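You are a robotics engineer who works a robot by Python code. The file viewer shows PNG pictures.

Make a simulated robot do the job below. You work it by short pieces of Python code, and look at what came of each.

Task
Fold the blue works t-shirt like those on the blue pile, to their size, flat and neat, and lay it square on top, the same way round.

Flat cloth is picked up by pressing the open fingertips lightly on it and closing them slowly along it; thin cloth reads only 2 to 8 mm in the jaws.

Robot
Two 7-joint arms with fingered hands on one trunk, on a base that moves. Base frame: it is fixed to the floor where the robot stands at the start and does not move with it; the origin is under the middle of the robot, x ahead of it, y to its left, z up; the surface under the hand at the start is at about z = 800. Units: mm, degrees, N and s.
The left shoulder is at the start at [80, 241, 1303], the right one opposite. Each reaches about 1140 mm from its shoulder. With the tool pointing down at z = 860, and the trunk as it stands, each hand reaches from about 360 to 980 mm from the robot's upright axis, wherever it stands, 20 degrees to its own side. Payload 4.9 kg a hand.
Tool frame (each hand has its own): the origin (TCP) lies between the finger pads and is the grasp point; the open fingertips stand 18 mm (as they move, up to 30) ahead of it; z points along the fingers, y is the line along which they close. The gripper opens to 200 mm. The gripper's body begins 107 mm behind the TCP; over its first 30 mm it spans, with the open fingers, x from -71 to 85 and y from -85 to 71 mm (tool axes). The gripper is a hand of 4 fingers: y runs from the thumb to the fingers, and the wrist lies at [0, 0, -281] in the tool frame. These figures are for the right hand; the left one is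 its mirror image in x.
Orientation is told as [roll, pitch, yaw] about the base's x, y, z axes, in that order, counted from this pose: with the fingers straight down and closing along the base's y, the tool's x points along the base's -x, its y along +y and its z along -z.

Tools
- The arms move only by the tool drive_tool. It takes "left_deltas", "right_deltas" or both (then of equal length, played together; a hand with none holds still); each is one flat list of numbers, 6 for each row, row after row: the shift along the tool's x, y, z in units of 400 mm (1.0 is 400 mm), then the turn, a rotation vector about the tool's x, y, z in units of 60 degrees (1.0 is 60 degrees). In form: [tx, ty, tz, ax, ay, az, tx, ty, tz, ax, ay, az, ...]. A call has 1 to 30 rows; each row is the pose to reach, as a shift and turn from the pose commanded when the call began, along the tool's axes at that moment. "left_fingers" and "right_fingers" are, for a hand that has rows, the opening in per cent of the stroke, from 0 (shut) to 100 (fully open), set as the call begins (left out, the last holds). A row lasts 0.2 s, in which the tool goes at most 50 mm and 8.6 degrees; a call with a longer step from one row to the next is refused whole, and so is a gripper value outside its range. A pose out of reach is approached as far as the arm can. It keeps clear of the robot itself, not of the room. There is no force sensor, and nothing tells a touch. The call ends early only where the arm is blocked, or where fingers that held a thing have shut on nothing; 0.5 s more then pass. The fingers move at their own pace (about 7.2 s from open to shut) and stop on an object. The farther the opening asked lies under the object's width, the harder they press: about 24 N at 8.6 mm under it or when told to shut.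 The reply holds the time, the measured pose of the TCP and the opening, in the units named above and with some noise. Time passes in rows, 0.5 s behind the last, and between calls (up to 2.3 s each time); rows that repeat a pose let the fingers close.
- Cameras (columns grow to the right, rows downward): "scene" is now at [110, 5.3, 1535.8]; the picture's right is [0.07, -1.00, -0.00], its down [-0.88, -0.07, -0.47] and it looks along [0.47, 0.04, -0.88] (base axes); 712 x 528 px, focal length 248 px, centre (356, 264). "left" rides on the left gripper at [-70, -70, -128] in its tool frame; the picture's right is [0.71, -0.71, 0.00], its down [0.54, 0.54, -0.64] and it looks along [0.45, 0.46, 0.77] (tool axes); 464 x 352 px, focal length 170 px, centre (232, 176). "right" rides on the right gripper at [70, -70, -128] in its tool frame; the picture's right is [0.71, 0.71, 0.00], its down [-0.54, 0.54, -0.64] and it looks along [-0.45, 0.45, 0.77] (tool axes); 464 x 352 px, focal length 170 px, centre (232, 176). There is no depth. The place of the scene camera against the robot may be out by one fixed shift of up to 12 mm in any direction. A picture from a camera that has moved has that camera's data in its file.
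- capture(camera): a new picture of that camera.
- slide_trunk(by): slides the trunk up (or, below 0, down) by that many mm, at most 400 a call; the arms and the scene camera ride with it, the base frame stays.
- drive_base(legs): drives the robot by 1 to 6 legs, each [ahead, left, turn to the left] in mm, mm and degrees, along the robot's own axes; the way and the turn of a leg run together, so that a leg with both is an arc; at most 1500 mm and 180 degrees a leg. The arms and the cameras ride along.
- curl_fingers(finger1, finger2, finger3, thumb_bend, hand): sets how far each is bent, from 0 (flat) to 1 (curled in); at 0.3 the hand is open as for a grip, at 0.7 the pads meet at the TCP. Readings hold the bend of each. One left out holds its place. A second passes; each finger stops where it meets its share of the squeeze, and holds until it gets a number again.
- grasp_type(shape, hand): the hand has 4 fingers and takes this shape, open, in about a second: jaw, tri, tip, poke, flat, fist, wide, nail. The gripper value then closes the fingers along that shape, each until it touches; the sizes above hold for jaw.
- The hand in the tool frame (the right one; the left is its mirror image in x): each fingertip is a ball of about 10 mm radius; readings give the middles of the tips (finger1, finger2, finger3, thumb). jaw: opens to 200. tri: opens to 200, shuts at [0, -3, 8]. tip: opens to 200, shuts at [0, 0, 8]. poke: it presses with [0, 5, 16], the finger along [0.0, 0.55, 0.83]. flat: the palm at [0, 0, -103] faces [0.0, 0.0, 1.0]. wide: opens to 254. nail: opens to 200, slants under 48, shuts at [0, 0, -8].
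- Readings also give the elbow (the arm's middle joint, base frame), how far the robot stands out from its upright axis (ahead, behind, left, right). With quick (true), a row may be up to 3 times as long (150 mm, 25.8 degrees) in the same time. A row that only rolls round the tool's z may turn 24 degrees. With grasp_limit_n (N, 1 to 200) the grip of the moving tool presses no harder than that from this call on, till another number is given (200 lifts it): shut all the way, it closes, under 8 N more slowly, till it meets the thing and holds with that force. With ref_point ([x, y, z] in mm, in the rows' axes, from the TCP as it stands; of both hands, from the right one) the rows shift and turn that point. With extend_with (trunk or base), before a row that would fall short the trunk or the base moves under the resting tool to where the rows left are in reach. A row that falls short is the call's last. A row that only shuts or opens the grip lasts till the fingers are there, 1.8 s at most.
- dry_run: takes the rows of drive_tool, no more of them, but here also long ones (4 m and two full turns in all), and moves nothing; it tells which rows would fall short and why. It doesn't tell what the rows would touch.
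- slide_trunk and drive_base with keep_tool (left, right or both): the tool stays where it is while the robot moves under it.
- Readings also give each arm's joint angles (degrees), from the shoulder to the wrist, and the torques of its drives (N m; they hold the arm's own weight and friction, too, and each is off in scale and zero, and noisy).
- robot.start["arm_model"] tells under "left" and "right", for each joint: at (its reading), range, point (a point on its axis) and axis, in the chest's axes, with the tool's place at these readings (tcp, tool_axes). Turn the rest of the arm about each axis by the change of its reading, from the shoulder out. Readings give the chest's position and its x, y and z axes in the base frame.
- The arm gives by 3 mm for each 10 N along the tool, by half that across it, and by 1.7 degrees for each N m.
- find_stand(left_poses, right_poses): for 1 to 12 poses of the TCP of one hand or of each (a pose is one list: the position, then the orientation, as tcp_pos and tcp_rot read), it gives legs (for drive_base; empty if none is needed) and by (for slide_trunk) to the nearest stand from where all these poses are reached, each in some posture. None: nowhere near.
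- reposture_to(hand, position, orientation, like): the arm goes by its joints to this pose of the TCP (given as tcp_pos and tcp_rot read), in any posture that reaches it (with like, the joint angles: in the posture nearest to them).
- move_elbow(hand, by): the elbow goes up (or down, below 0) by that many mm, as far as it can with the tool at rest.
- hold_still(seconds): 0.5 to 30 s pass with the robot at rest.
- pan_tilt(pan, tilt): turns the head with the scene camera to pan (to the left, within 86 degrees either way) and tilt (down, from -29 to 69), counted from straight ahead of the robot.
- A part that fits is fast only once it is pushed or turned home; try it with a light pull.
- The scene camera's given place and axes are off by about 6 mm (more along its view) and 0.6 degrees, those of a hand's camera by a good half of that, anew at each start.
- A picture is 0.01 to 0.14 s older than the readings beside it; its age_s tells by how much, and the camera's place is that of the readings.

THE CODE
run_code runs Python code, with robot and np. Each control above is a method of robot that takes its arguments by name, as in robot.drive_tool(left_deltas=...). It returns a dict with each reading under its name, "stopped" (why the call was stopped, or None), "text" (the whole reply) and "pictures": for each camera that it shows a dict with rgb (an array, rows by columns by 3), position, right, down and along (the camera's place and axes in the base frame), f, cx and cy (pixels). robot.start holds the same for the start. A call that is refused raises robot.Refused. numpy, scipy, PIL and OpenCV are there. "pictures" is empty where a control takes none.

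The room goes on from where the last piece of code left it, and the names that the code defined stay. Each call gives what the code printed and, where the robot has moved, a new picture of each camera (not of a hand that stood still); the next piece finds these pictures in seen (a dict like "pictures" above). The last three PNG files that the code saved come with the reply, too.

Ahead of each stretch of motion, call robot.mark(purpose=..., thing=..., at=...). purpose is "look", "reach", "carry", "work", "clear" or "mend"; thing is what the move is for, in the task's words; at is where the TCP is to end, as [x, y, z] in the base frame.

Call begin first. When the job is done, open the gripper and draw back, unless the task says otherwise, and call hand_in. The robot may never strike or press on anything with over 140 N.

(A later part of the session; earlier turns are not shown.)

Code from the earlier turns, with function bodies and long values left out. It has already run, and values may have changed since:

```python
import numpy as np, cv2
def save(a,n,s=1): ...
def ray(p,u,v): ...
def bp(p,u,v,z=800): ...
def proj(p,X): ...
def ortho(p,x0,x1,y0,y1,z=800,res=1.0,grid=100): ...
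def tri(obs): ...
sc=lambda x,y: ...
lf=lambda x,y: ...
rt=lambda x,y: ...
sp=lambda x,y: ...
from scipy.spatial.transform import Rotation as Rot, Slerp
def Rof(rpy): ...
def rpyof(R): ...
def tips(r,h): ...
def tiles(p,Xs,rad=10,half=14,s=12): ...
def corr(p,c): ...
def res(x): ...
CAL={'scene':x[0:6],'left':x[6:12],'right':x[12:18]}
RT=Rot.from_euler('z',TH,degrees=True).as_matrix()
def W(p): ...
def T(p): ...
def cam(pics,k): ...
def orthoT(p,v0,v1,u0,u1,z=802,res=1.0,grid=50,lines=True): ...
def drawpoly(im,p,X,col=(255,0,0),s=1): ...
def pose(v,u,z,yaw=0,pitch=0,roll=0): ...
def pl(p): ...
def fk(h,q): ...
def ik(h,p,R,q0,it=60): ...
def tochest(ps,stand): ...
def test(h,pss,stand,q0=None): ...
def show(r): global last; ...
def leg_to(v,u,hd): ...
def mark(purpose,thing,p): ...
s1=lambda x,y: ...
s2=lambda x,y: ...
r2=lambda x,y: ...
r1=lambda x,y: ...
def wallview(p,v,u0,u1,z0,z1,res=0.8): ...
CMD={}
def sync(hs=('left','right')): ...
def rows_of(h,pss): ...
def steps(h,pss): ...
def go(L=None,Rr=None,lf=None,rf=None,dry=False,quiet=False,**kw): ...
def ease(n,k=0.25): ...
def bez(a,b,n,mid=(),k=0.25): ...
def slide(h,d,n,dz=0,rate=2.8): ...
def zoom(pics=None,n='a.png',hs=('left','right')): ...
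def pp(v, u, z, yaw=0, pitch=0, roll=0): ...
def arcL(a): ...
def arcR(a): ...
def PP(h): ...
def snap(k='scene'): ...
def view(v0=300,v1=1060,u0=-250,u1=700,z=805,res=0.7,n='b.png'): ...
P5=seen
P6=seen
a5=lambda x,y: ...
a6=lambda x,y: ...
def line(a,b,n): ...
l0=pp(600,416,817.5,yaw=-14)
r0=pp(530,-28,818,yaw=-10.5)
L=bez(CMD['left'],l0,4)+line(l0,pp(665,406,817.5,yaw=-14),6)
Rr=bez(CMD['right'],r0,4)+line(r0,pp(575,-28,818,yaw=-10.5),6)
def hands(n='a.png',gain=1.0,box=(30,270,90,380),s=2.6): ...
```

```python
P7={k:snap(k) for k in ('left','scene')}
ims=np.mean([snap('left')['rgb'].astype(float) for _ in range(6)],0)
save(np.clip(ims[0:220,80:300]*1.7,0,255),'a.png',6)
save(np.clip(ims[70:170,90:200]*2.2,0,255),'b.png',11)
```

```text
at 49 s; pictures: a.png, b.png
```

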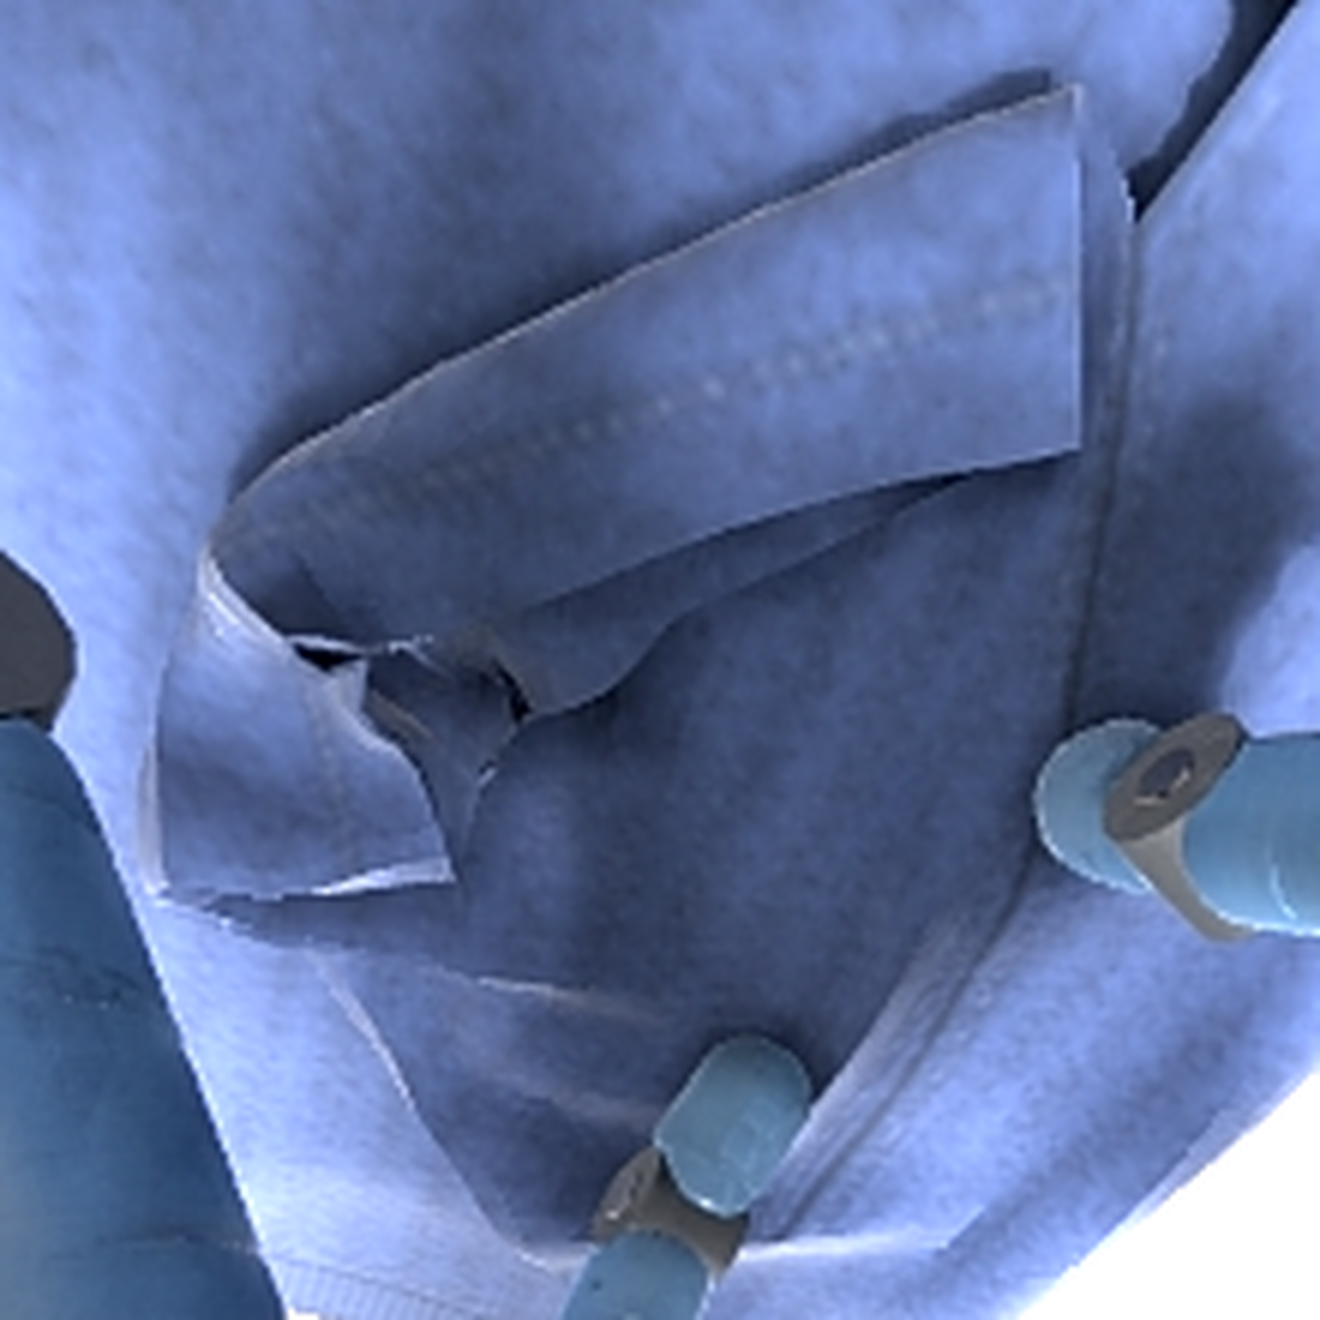

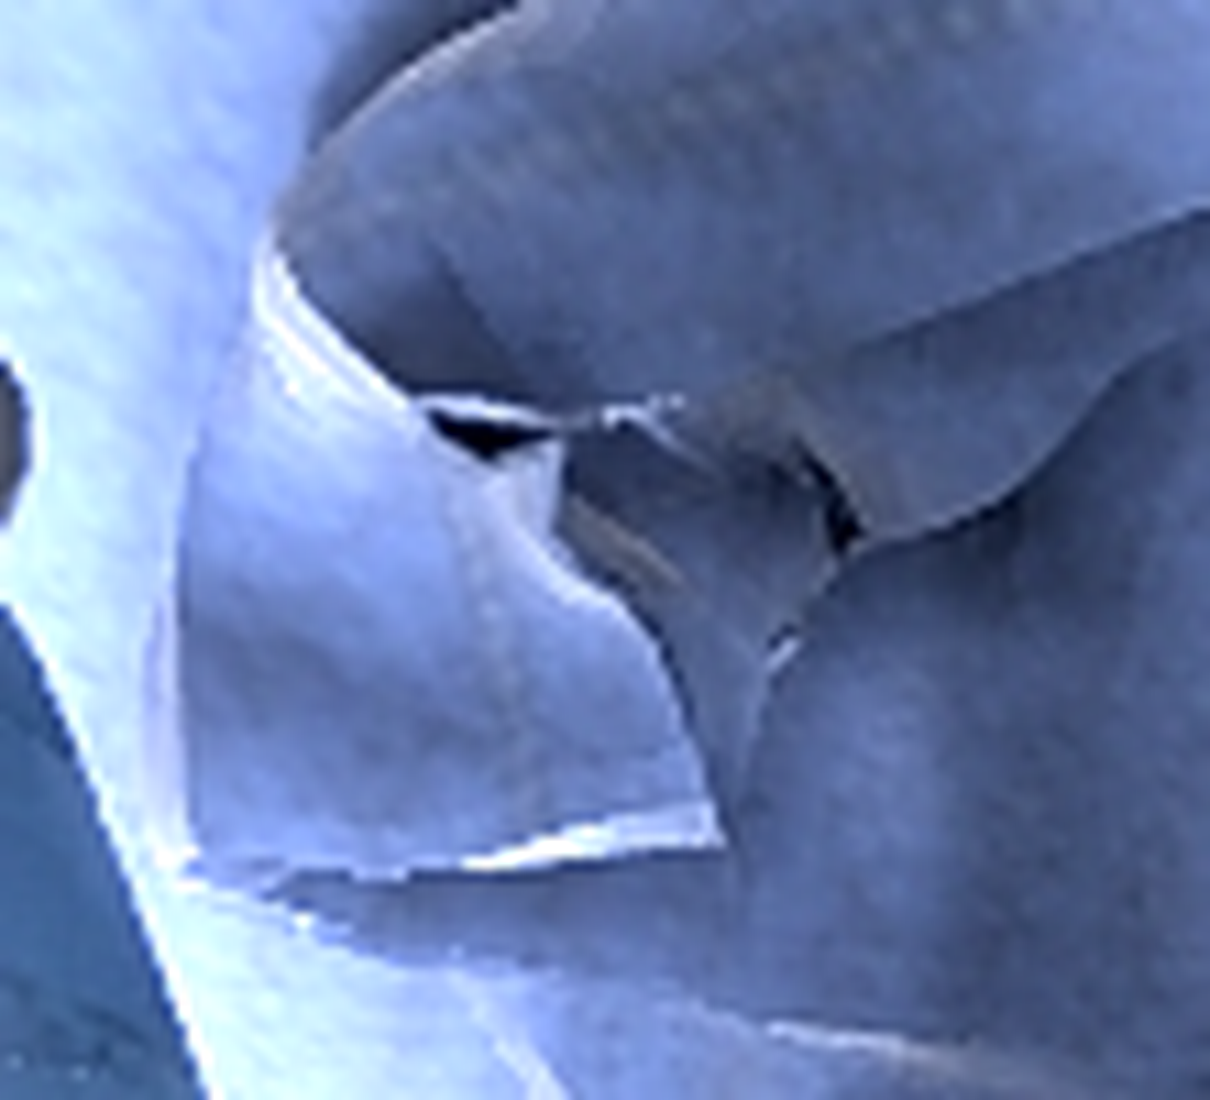

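```python
mark('mend','rolled tip of the near sleeve',[665,465,875])
L=bez(CMD['left'],pp(660,465,872,yaw=-90),14,[(600,416,890),(620,440,880)])
Rr=bez(CMD['right'],pp(545,-28,900,yaw=-50),14,[(530,-28,880)])
r=go(L,Rr,lf=50)
def avg(k,n=5):
    ps=[snap(k) for _ in range(n)];p=dict(ps[-1]);p['rgb']=np.mean([q['rgb'].astype(float) for q in ps],0).astype(np.uint8)
    p['position']=np.mean([q['position'] for q in ps],0);return corr(p,CAL[k])
p8=avg('left');save(np.clip(p8['rgb'][60:260,120:340]*1.3,0,255),'a.png',6)
s8=avg('scene');save(orthoT(s8,450,1050,-250,700,z=806,res=0.7),'b.png')
```

```text
t 50.3 stopped stopped in row 5 (left hand): the held thing left the tool; the commanded pose is now the measured one base [ 24. 171.] 0.2 chest z 1417.4
  left [601.5 417.5 852. ] [  0.1  -0.1 -31.4] w 115.6 q [54, 78, -118, 109, 67, -68, 122]
  right [530.7 -27.8 845. ] [  0.2   0.1 -19.4] w 51.3 q [54, 74, -121, 118, 60, -72, 3]
   left err [-58.5 -47.5 -28. ] tips [1.1, 33.2, 7.0] [0.1, -33.3, 7.1] tau [-1.23, 27.49, 16.31, 7.15, 0.01, -0.22, -0.38]
   right err [-14.3   0.2 -63. ] tips [0.5, 34.7, 7.8] [-0.1, -35.4, 8.5] tau [1.05, 23.42, 14.06, 4.28, 0.19, -0.08, -0.11]
clock: 50.3
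left_tcp_pos: [714.8, 158.7, 852.0]
left_tcp_rot: [0.1, -0.1, -53.7]
left_grip_width: 115.6
left_shape: tip
left_bend: [0.0, 0.61, 0.0, 0.61]
left_fingertips: [[-144.1, 0.0, -10.8], [1.1, 33.2, 7.0], [146.1, 0.0, -13.7], [0.1, -33.3, 7.1]]
left_joint angles: [53.6, 77.5, -118.3, 109.1, 67.1, -68.3, 121.7]
left_joint torques: [-1.23, 27.49, 16.31, 7.15, 0.01, -0.22, -0.38]
left_elbow: [640.0, 534.0, 1301.0]
right_tcp_pos: [480.6, -226.7, 845.0]
right_tcp_rot: [0.2, 0.1, -41.6]
right_grip_width: 51.3
right_shape: tip
right_bend: [0.0, 0.6, 0.0, 0.59]
right_fingertips: [[146.2, 0.6, -
at 50 s; pictures: scene, right, left, a.png, b.png
```

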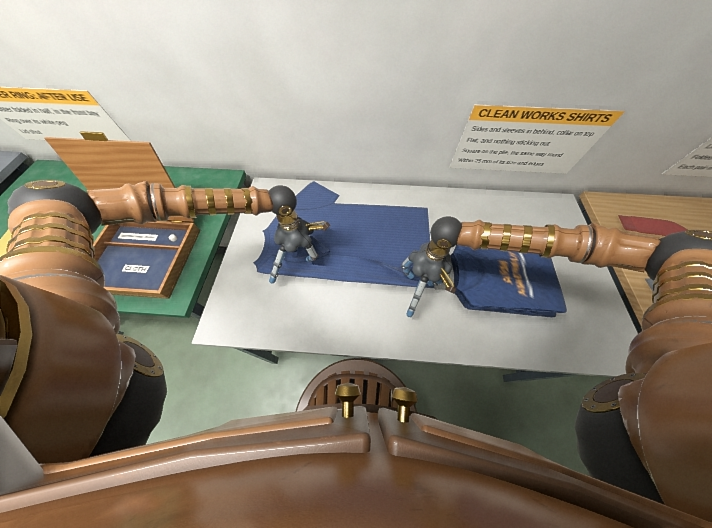

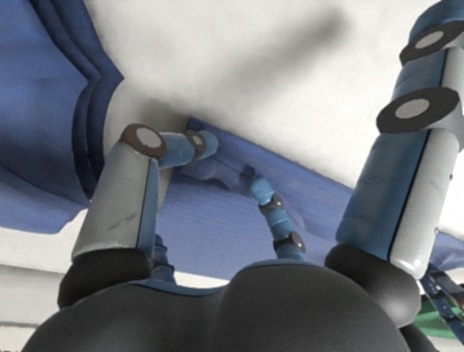

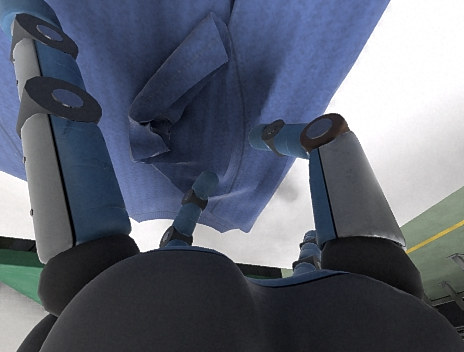

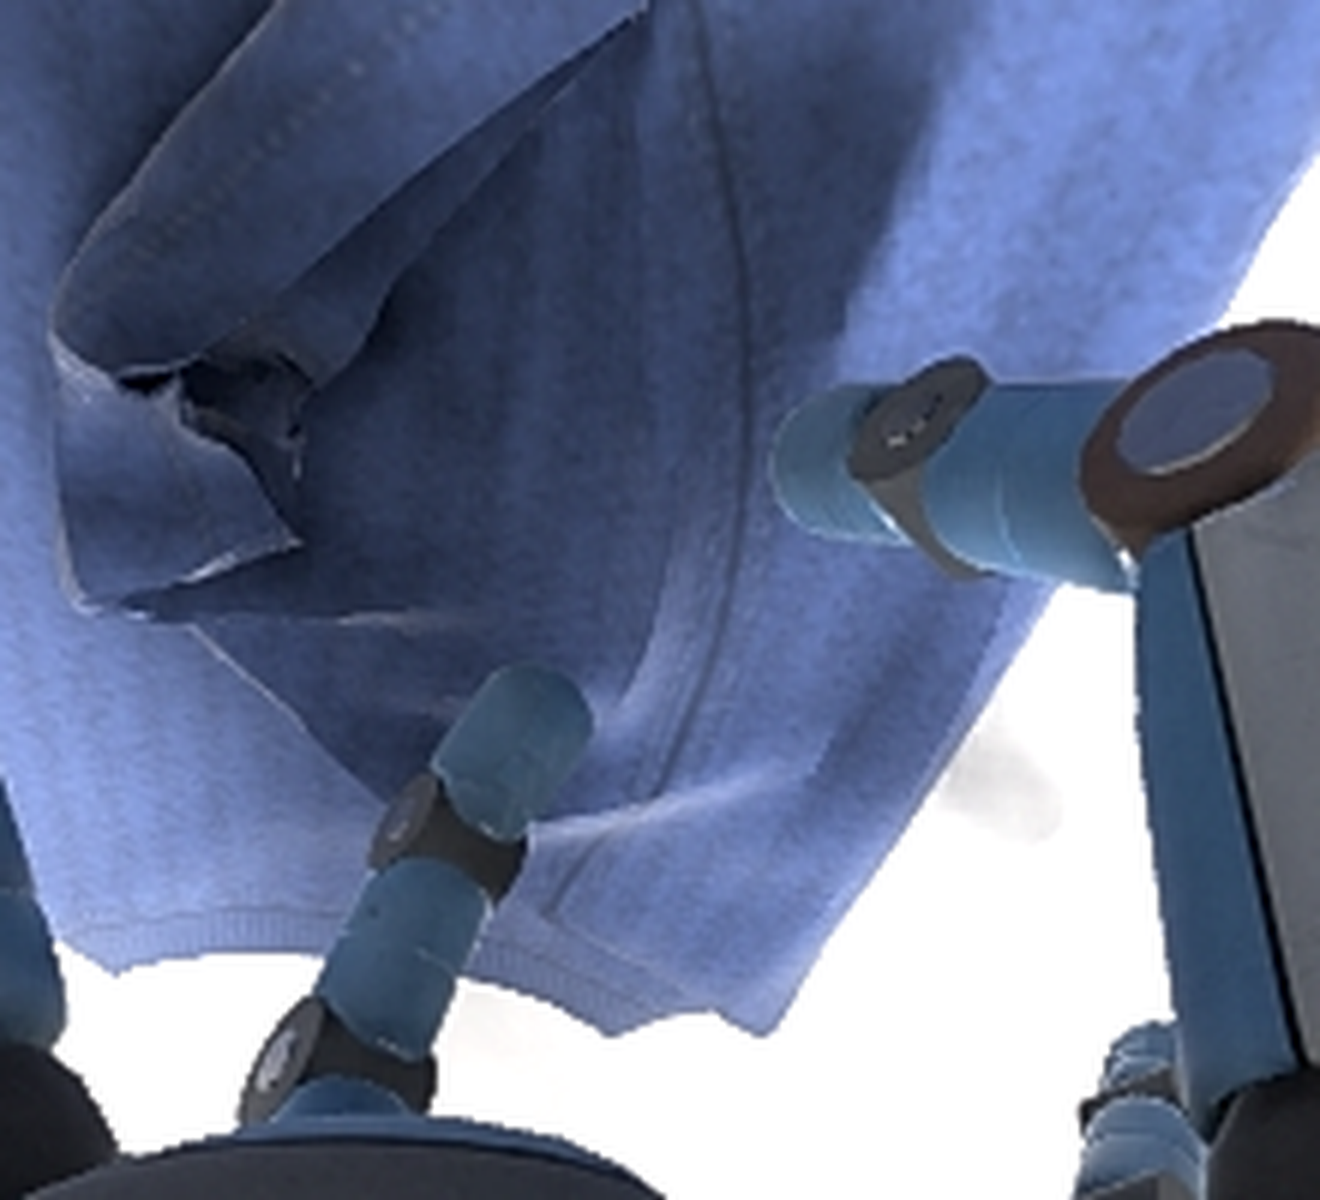

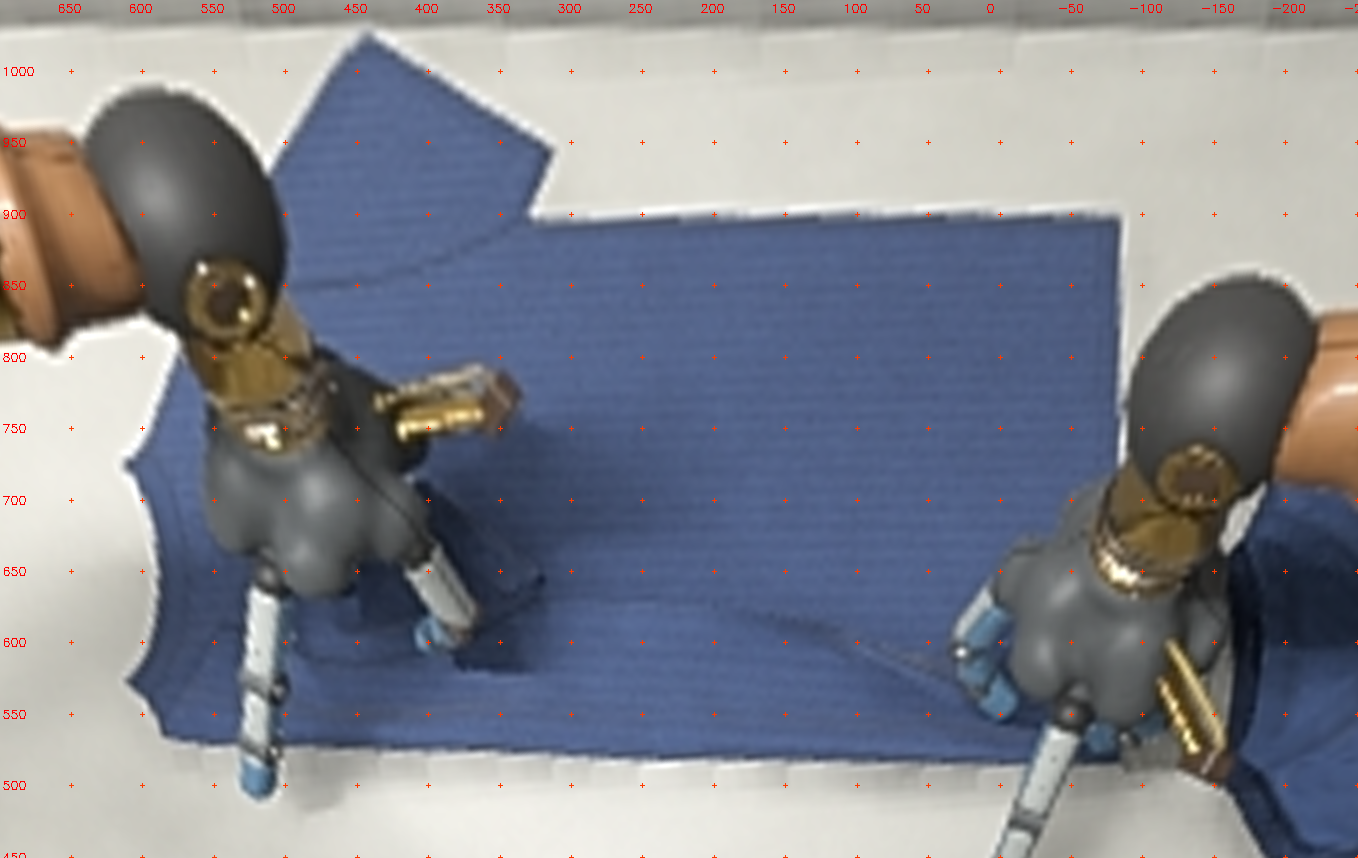

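```python
sync()
_go=go
def go(*a,**k):
    r=_go(*a,**k)
    if r is not None and r['stopped']: sync()
    return r
a7=lambda x,y:(corr(P7['left'],CAL['left']),80+x/6,y/6)
a8=lambda x,y:(p8,120+x/6,60+y/6)
for k,o in {'tip':[a7(455,880),a8(300,545)],'apex left':[a7(155,890),a8(80,608)],'apex mid':[a7(205,555),a8(50,335)],'hole':[a7(330,660),a8(145,385)],'caught':[a7(520,710),a8(312,385)],'lower corner':[a7(1080,450),a8(652,5)]}.items():
    X,e=tri(o);print(k,T(X).round(1),e)
print(PP('left'),PP('right'))
```

```text
tip [668.6 441.1 813.8] [array([-0.3,  0.3]), array([ 0.2, -0.3])]
apex left [702.  451.8 830.7] [array([-0.9,  0.5]), array([ 0.5, -0.5])]
apex mid [705.8 406.4 820.2] [array([-0.2,  0.2]), array([ 0.1, -0.2])]
hole [686.5 404.5 832.8] [array([-0.3,  0.4]), array([ 0.2, -0.3])]
caught [668.9 412.2 806.8] [array([ 0.1, -0.1]), array([-0.1,  0.1])]
lower corner [622.9 341.6 824.8] [array([ 0.3, -0.8]), array([-0. ,  0.8])]
[601.5040132  417.54593608 844.00002437] [530.65048664 -27.81053267 837.00006092]
at 50 s; pictures: none, as the robot has not moved
```

```python
L=bez(CMD['left'],pp(655,435,868,yaw=-90),11,[(610,420,878)])
Rr=bez(CMD['right'],pp(545,-28,900,yaw=-50),11,[(530,-28,880)])
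r=go(L,Rr)
p9=avg('left');save(np.clip(p9['rgb'][60:260,120:340]*1.3,0,255),'a.png',6)
s8=avg('scene');save(orthoT(s8,450,1050,-250,700,z=806,res=0.7),'b.png')
```

```text
t 53.1 stopped None base [ 24. 171.] 0.2 chest z 1417.4
  left [655.1 434.9 876.1] [ -0.1   0.  -90. ] w 49.6 q [49, 85, -120, 102, 77, -62, 58]
  right [544.6 -27.6 908.1] [  0.    0.3 -50.1] w 51.3 q [56, 72, -111, 122, 63, -82, 31]
   left err [ 0.1 -0.1  0.1] tips [-0.1, 33.5, 7.7] [0.0, -34.4, 9.0] tau [-0.57, 30.41, 16.01, 5.4, -0.13, -0.16, -0.31]
   right err [-0.4  0.4  0.1] tips [0.5, 34.7, 7.8] [-0.1, -35.4, 8.5] tau [0.15, 21.92, 15.16, 4.1, 0.09, 0.04, -0.07]
at 53 s; pictures: scene, right, left, a.png, b.png
```

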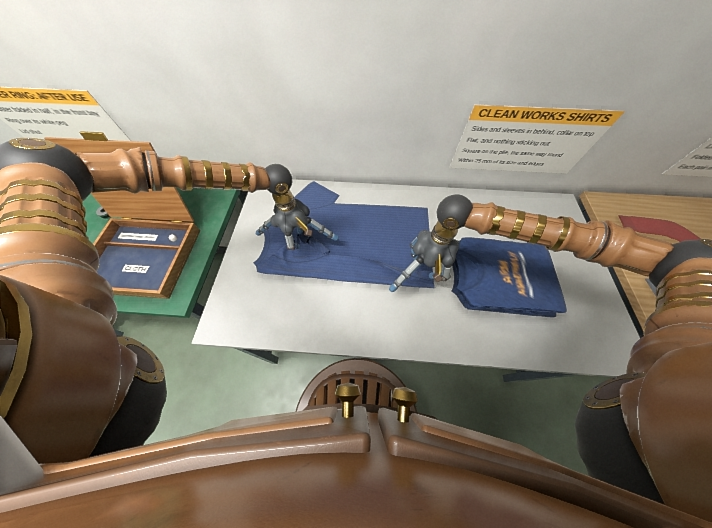

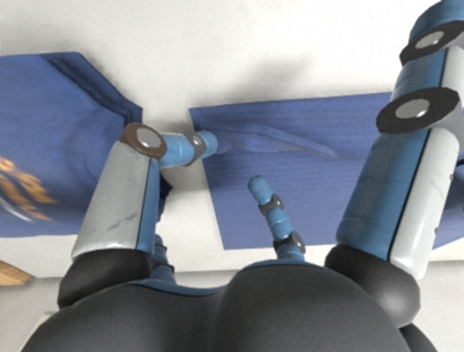

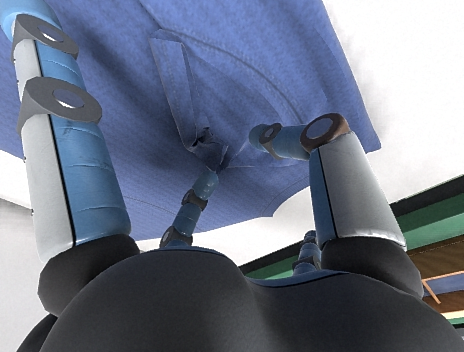

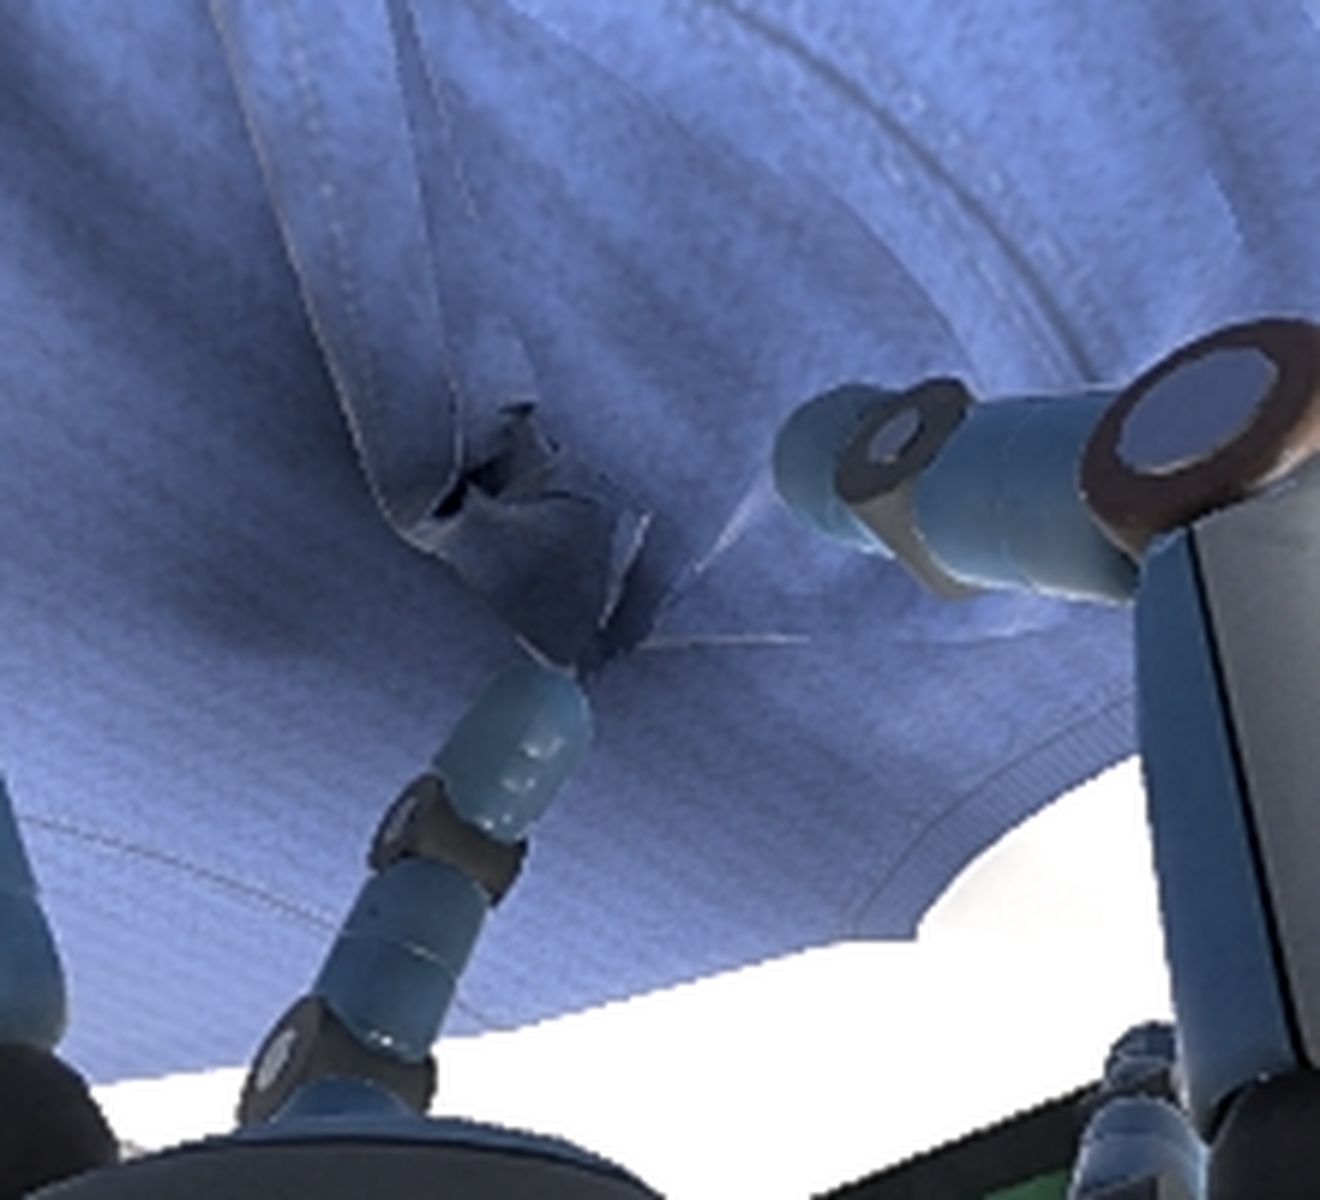

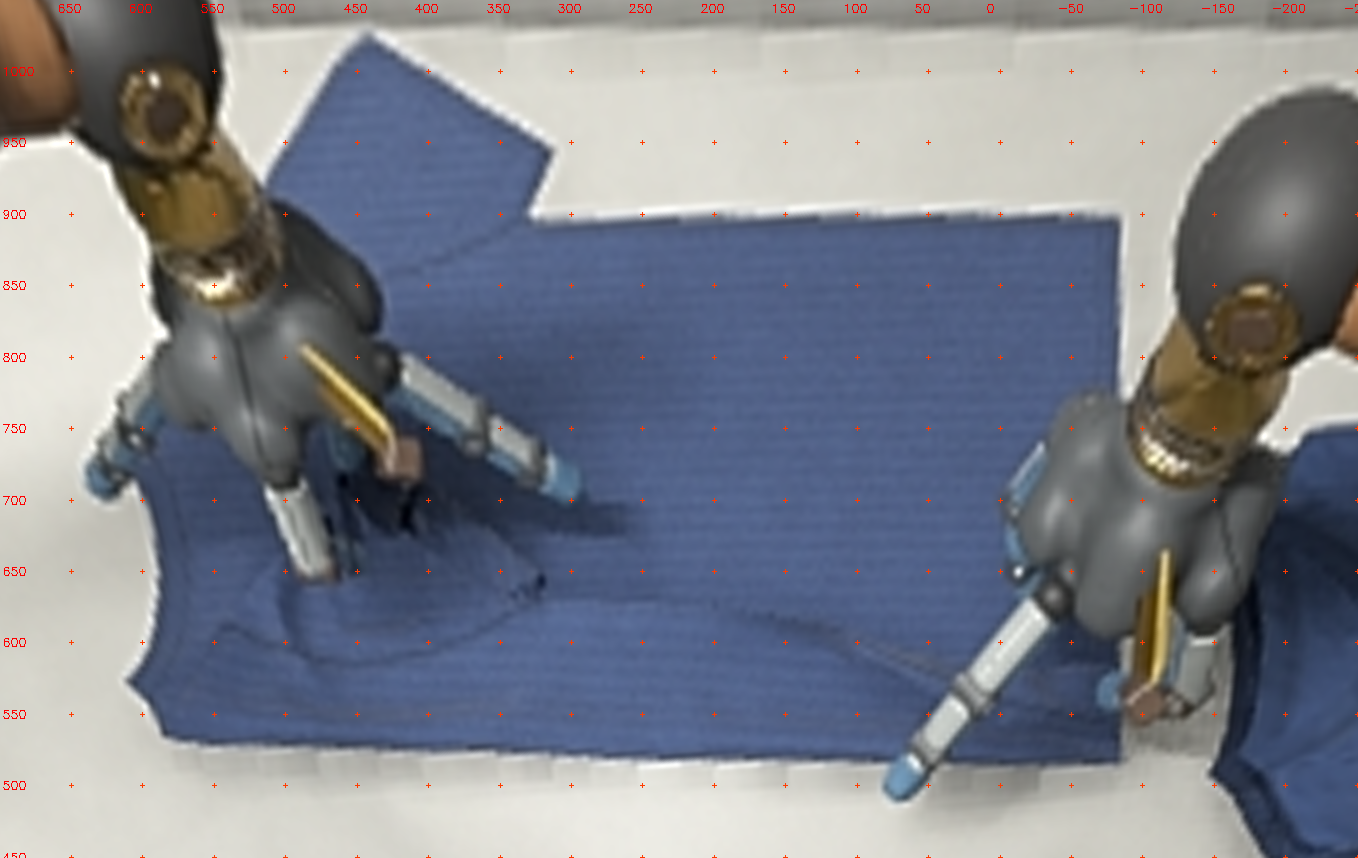

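```python
a9=lambda x,y:(p9,120+x/6,60+y/6)
for k,o in {'tip':[a7(455,880),a8(300,545),a9(650,512)],'apex left':[a7(155,890),a8(80,608),a9(570,675)],'apex mid':[a7(205,555),a8(50,335),a9(400,535)],'hole':[a7(330,660),a8(145,385),a9(452,500)],'caught':[a7(520,710),a8(312,385),a9(525,408)],'edge kink':[a7(365,665),a8(183,385),a9(475,490)]}.items():
    X,e=tri(o);print(k,T(X).round(1),e)
a=orthoT(p9,560,780,300,540,z=820,res=0.3,grid=20);b=orthoT(p8,560,780,300,540,z=820,res=0.3,grid=20)
save(np.clip(np.hstack([a,b])*1.3,0,255),'a.png')
```

```text
tip [669.  442.6 811.7] [array([-0.4,  0.2]), array([ 0.4, -0.3]), array([-0.1,  0.1])]
apex left [701.3 450.4 832.1] [array([-0.8,  0.6]), array([ 0.5, -0.6]), array([0. , 0.1])]
apex mid [705.5 406.1 820.8] [array([-0.2,  0.2]), array([ 0. , -0.2]), array([ 0., -0.])]
hole [688.2 407.5 827.2] [array([-0.3,  0. ]), array([ 0.8, -0.2]), array([-0.2,  0.4])]
caught [667.3 407.5 815.9] [array([0.5, 0.3]), array([-0.8, -0.1]), array([ 0.2, -0.3])]
edge kink [686.6 410.8 819.2] [array([-0.3,  0.3]), array([-0.3, -0.1]), array([ 0.1, -0.4])]
at 53 s; pictures: a.png
```

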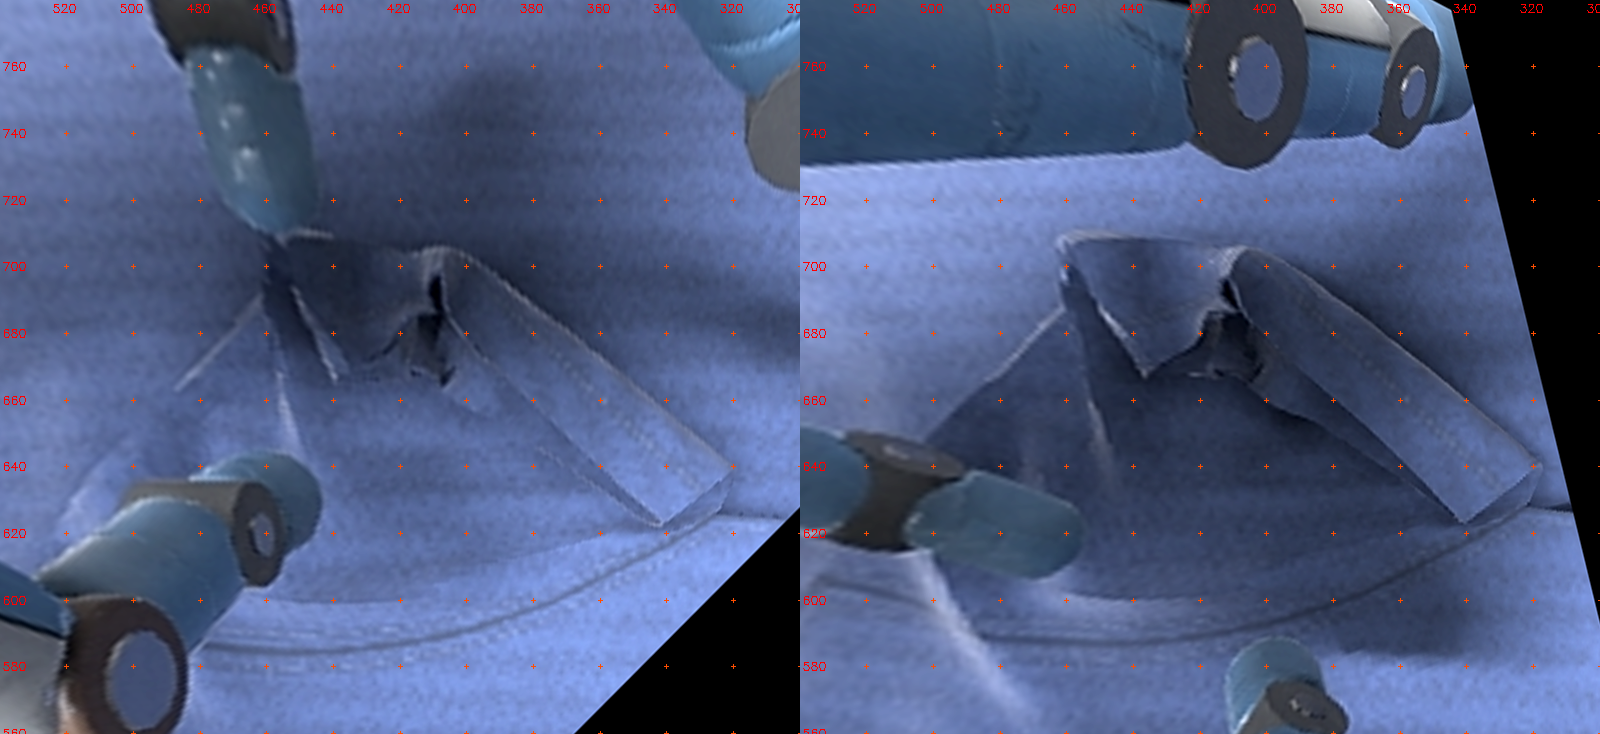

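```python
def two(th,f2):
    th=np.array(th,float);f2=np.array(f2,float);y=(f2-th)/np.linalg.norm(f2-th);z=np.array([0,0,-1.]);z=z-y*(z@y);z/=np.linalg.norm(z)
    R=RT@np.stack([np.cross(y,z),y,z],1);return W((th+f2)/2)-R@[0,0,8],R
dirn=np.array([68,11,0])/np.hypot(68,11)
TH0=np.array([616,421,813.5])
def spread(s,zf=817.5): return two(TH0,np.r_[(TH0+dirn*s)[:2],zf])
r=go(bez(CMD['left'],spread(68),7,[(650,427,850)]),None)
print(T(tips(r,'left')).round(1))
p=avg('left');save(np.clip(p['rgb'][60:260,120:340]*1.3,0,255),'a.png',5)
```

```text
t 55.0 stopped None base [ 24. 171.] 0.2 chest z 1417.3
  left [649.1 426.3 824.4] [  3.1   0.  -81. ] w 49.8 q [48, 80, -122, 101, 68, -60, 71]
  right [544.6 -27.8 908.1] [  0.1   0.3 -50. ] w 51.3 q [56, 72, -111, 122, 63, -82, 30]
   left err [ 0.  -0.   0.9] tips [-0.1, 33.5, 7.7] [0.1, -34.0, 7.8] tau [-0.74, 28.33, 13.98, 6.4, -0.11, -0.1, -0.36]
   right err [-0.4  0.2  0.1] tips [0.5, 34.7, 7.8] [-0.1, -35.4, 8.5] tau [0.49, 22.22, 14.21, 3.88, 0.07, 0.13, -0.1]
[[671.2 286.  835.3]
 [682.6 431.6 818.5]
 [625.4 570.5 838.1]
 [616.  421.2 814.8]]
at 55 s; pictures: scene, left, a.png
```

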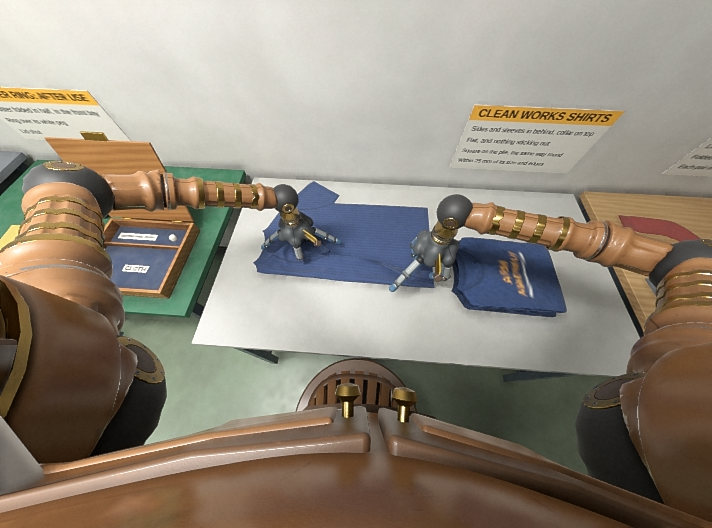

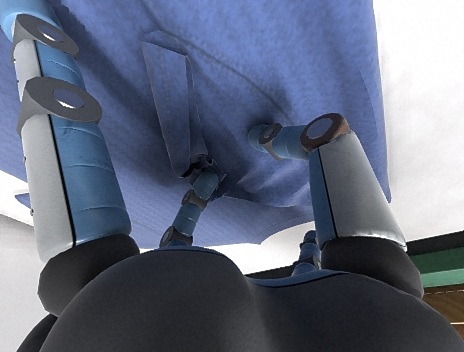

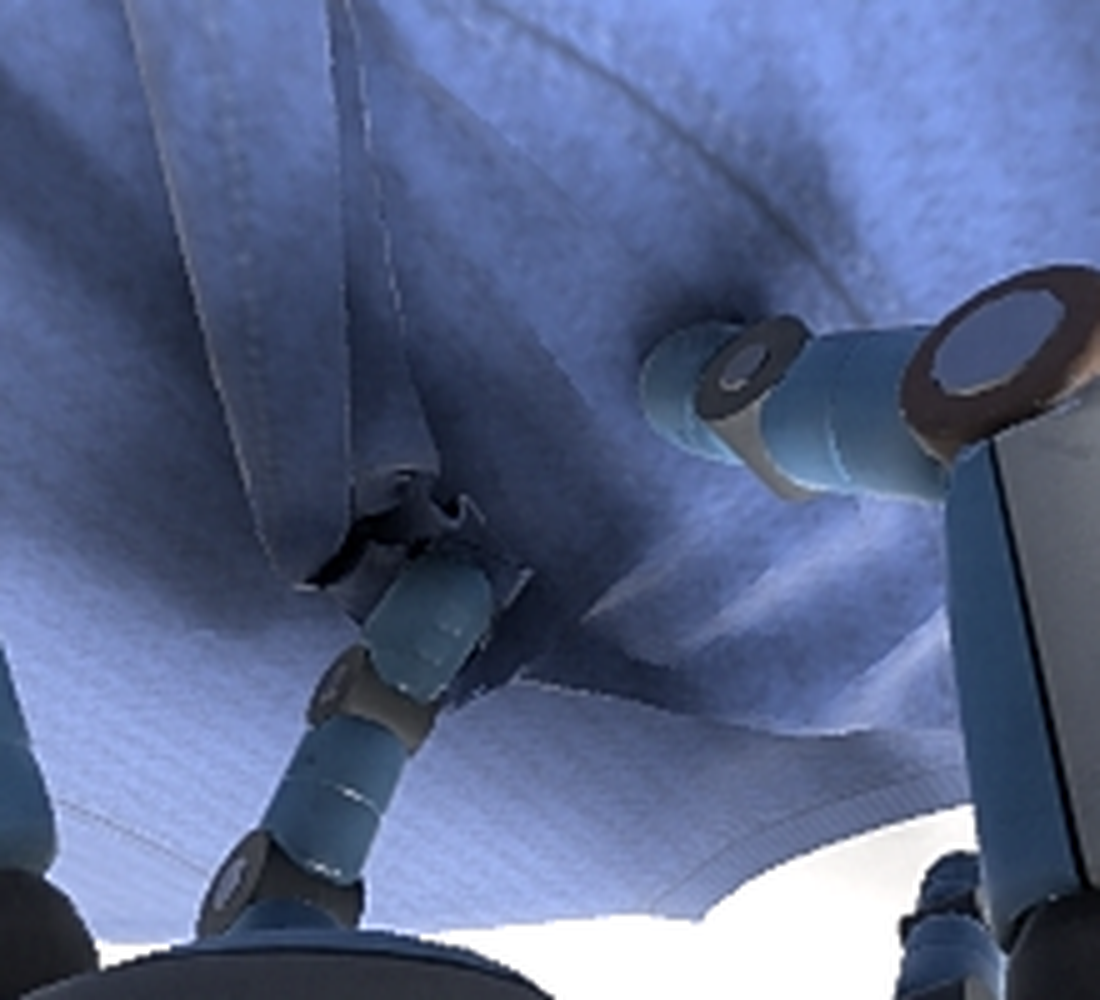

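```python
mark('mend','draw out the rolled tip of the near sleeve',[700,435,824])
TH0[2]=813
L=[spread(min(113,68+5.56*(i+1)),817) for i in range(9)]
r=go(L,None,lf=95)
print(T(tips(r,'left')).round(1))
p=avg('left');save(np.clip(p['rgb'][20:260,100:340]*1.3,0,255),'a.png',5)
```

```text
t 57.3 stopped None base [ 24. 171.] 0.2 chest z 1417.9
  left [671.1 430.  823.6] [  2.2   0.  -81. ] w 55.3 q [47, 80, -121, 97, 72, -60, 67]
  right [544.6 -27.8 908.1] [  0.1   0.3 -50. ] w 51.3 q [56, 72, -112, 122, 63, -82, 30]
   left err [-0.4  0.1  0.6] tips [-0.6, 35.0, 6.4] [-0.1, -36.9, 6.7] tau [-1.35, 29.66, 15.11, 5.69, -0.21, -0.34, -0.47]
   right err [-0.4  0.2  0.1] tips [0.5, 34.7, 7.8] [-0.1, -35.4, 8.5] tau [0.78, 22.28, 14.01, 3.5, 0.03, 0.09, -0.09]
[[692.9 293.1 830. ]
 [706.  435.  818.5]
 [650.1 561.6 826.6]
 [635.  424.2 815.5]]
at 57 s; pictures: scene, left, a.png
```

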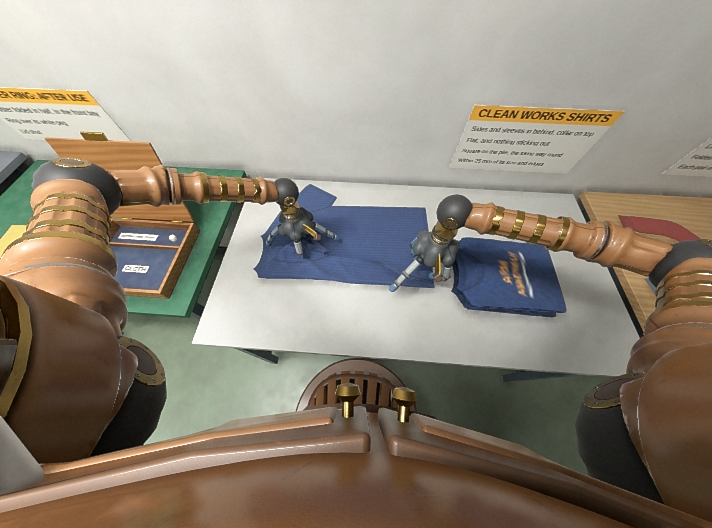

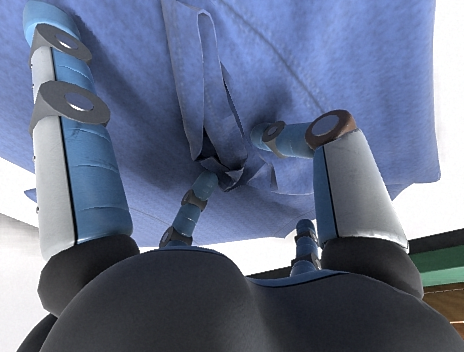

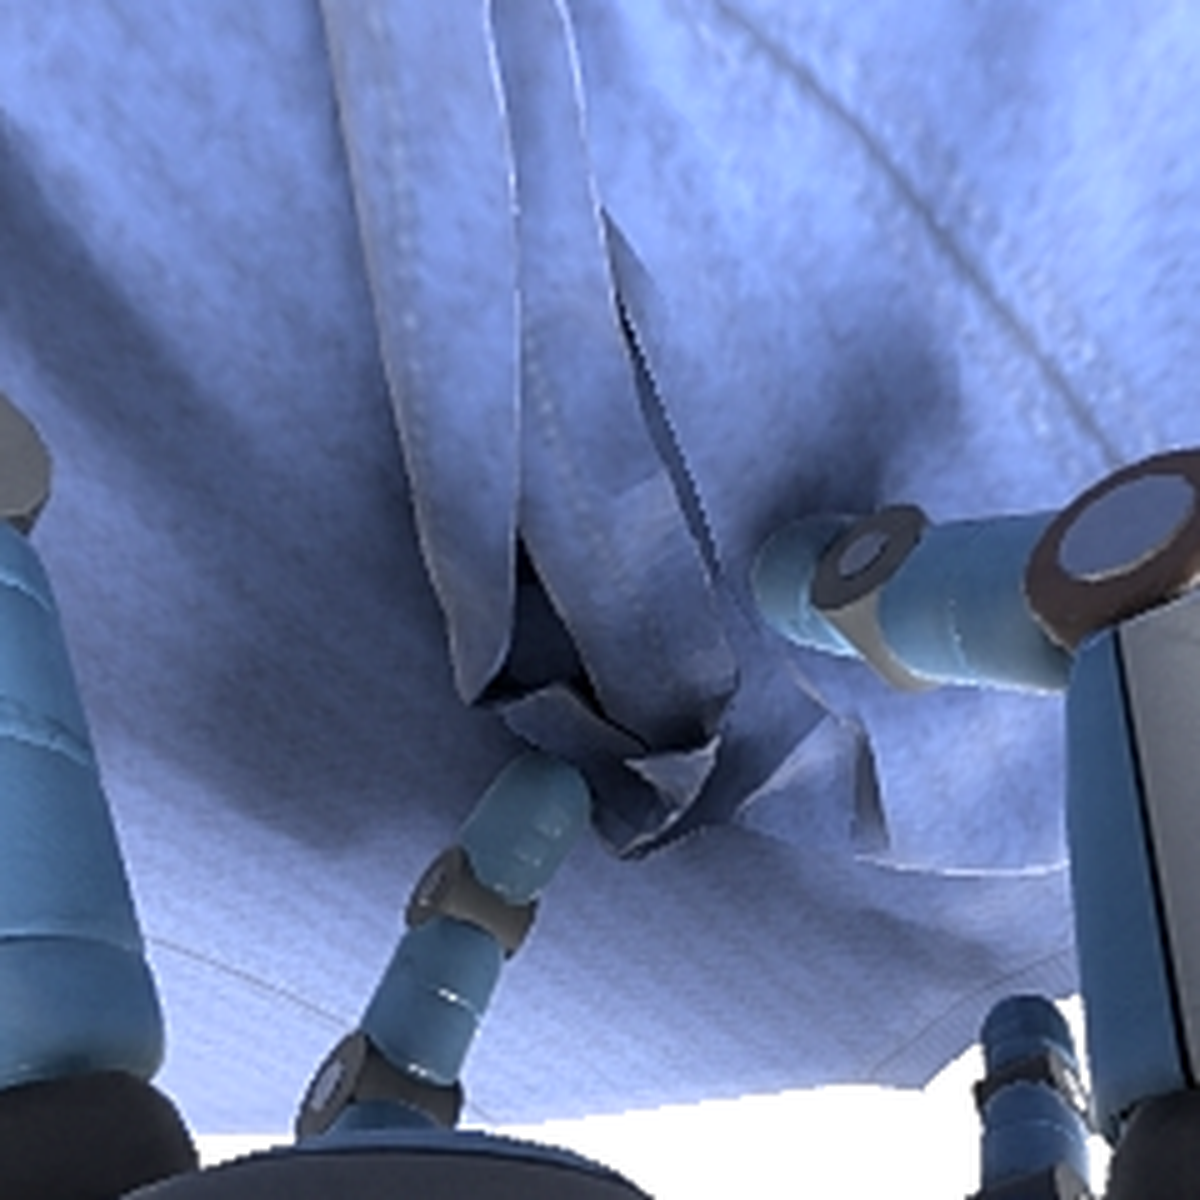

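```python
print(r['text'][:900])
s8=avg('scene');save(orthoT(s8,450,1050,-250,700,z=806,res=0.7),'b.png')
save(np.clip(orthoT(p,480,800,280,620,z=812,res=0.3,grid=20)*1.2,0,255),'a.png')
```

```text
clock: 57.3
left_tcp_pos: [784.0, 143.9, 823.6]
left_tcp_rot: [2.2, 0.0, -103.2]
left_grip_width: 55.3
left_shape: tip
left_bend: [0.08, 0.6, 0.14, 0.58]
left_fingertips: [[-138.7, 0.2, -6.4], [-0.6, 35.0, 6.4], [133.2, 0.0, -3.0], [-0.1, -36.9, 6.7]]
left_joint angles: [46.8, 79.9, -121.4, 96.9, 71.7, -59.8, 67.4]
left_joint torques: [-1.35, 29.66, 15.11, 5.69, -0.21, -0.34, -0.47]
left_elbow: [664.0, 489.0, 1318.0]
right_tcp_pos: [493.5, -231.9, 908.1]
right_tcp_rot: [0.1, 0.3, -72.2]
right_grip_width: 51.3
right_shape: tip
right_bend: [0.0, 0.6, 0.0, 0.59]
right_fingertips: [[146.2, 0.6, -12.8], [0.5, 34.7, 7.8], [-145.8, -0.4, -12.1], [-0.1, -35.4, 8.5]]
right_joint angles: [56.4, 71.9, -111.5, 121.6, 63.2, -82.1, 30.5]
right_joint torques: [0.78, 22.28, 14.01, 3.5, 0.03, 0.09, -0.09]
right_elbow: [191.0, -510.0, 1265.0]
left joints allow a turn about the tool's z of: [240.0, -150.0]
at 57 s; pictures: b.png, a.png
```

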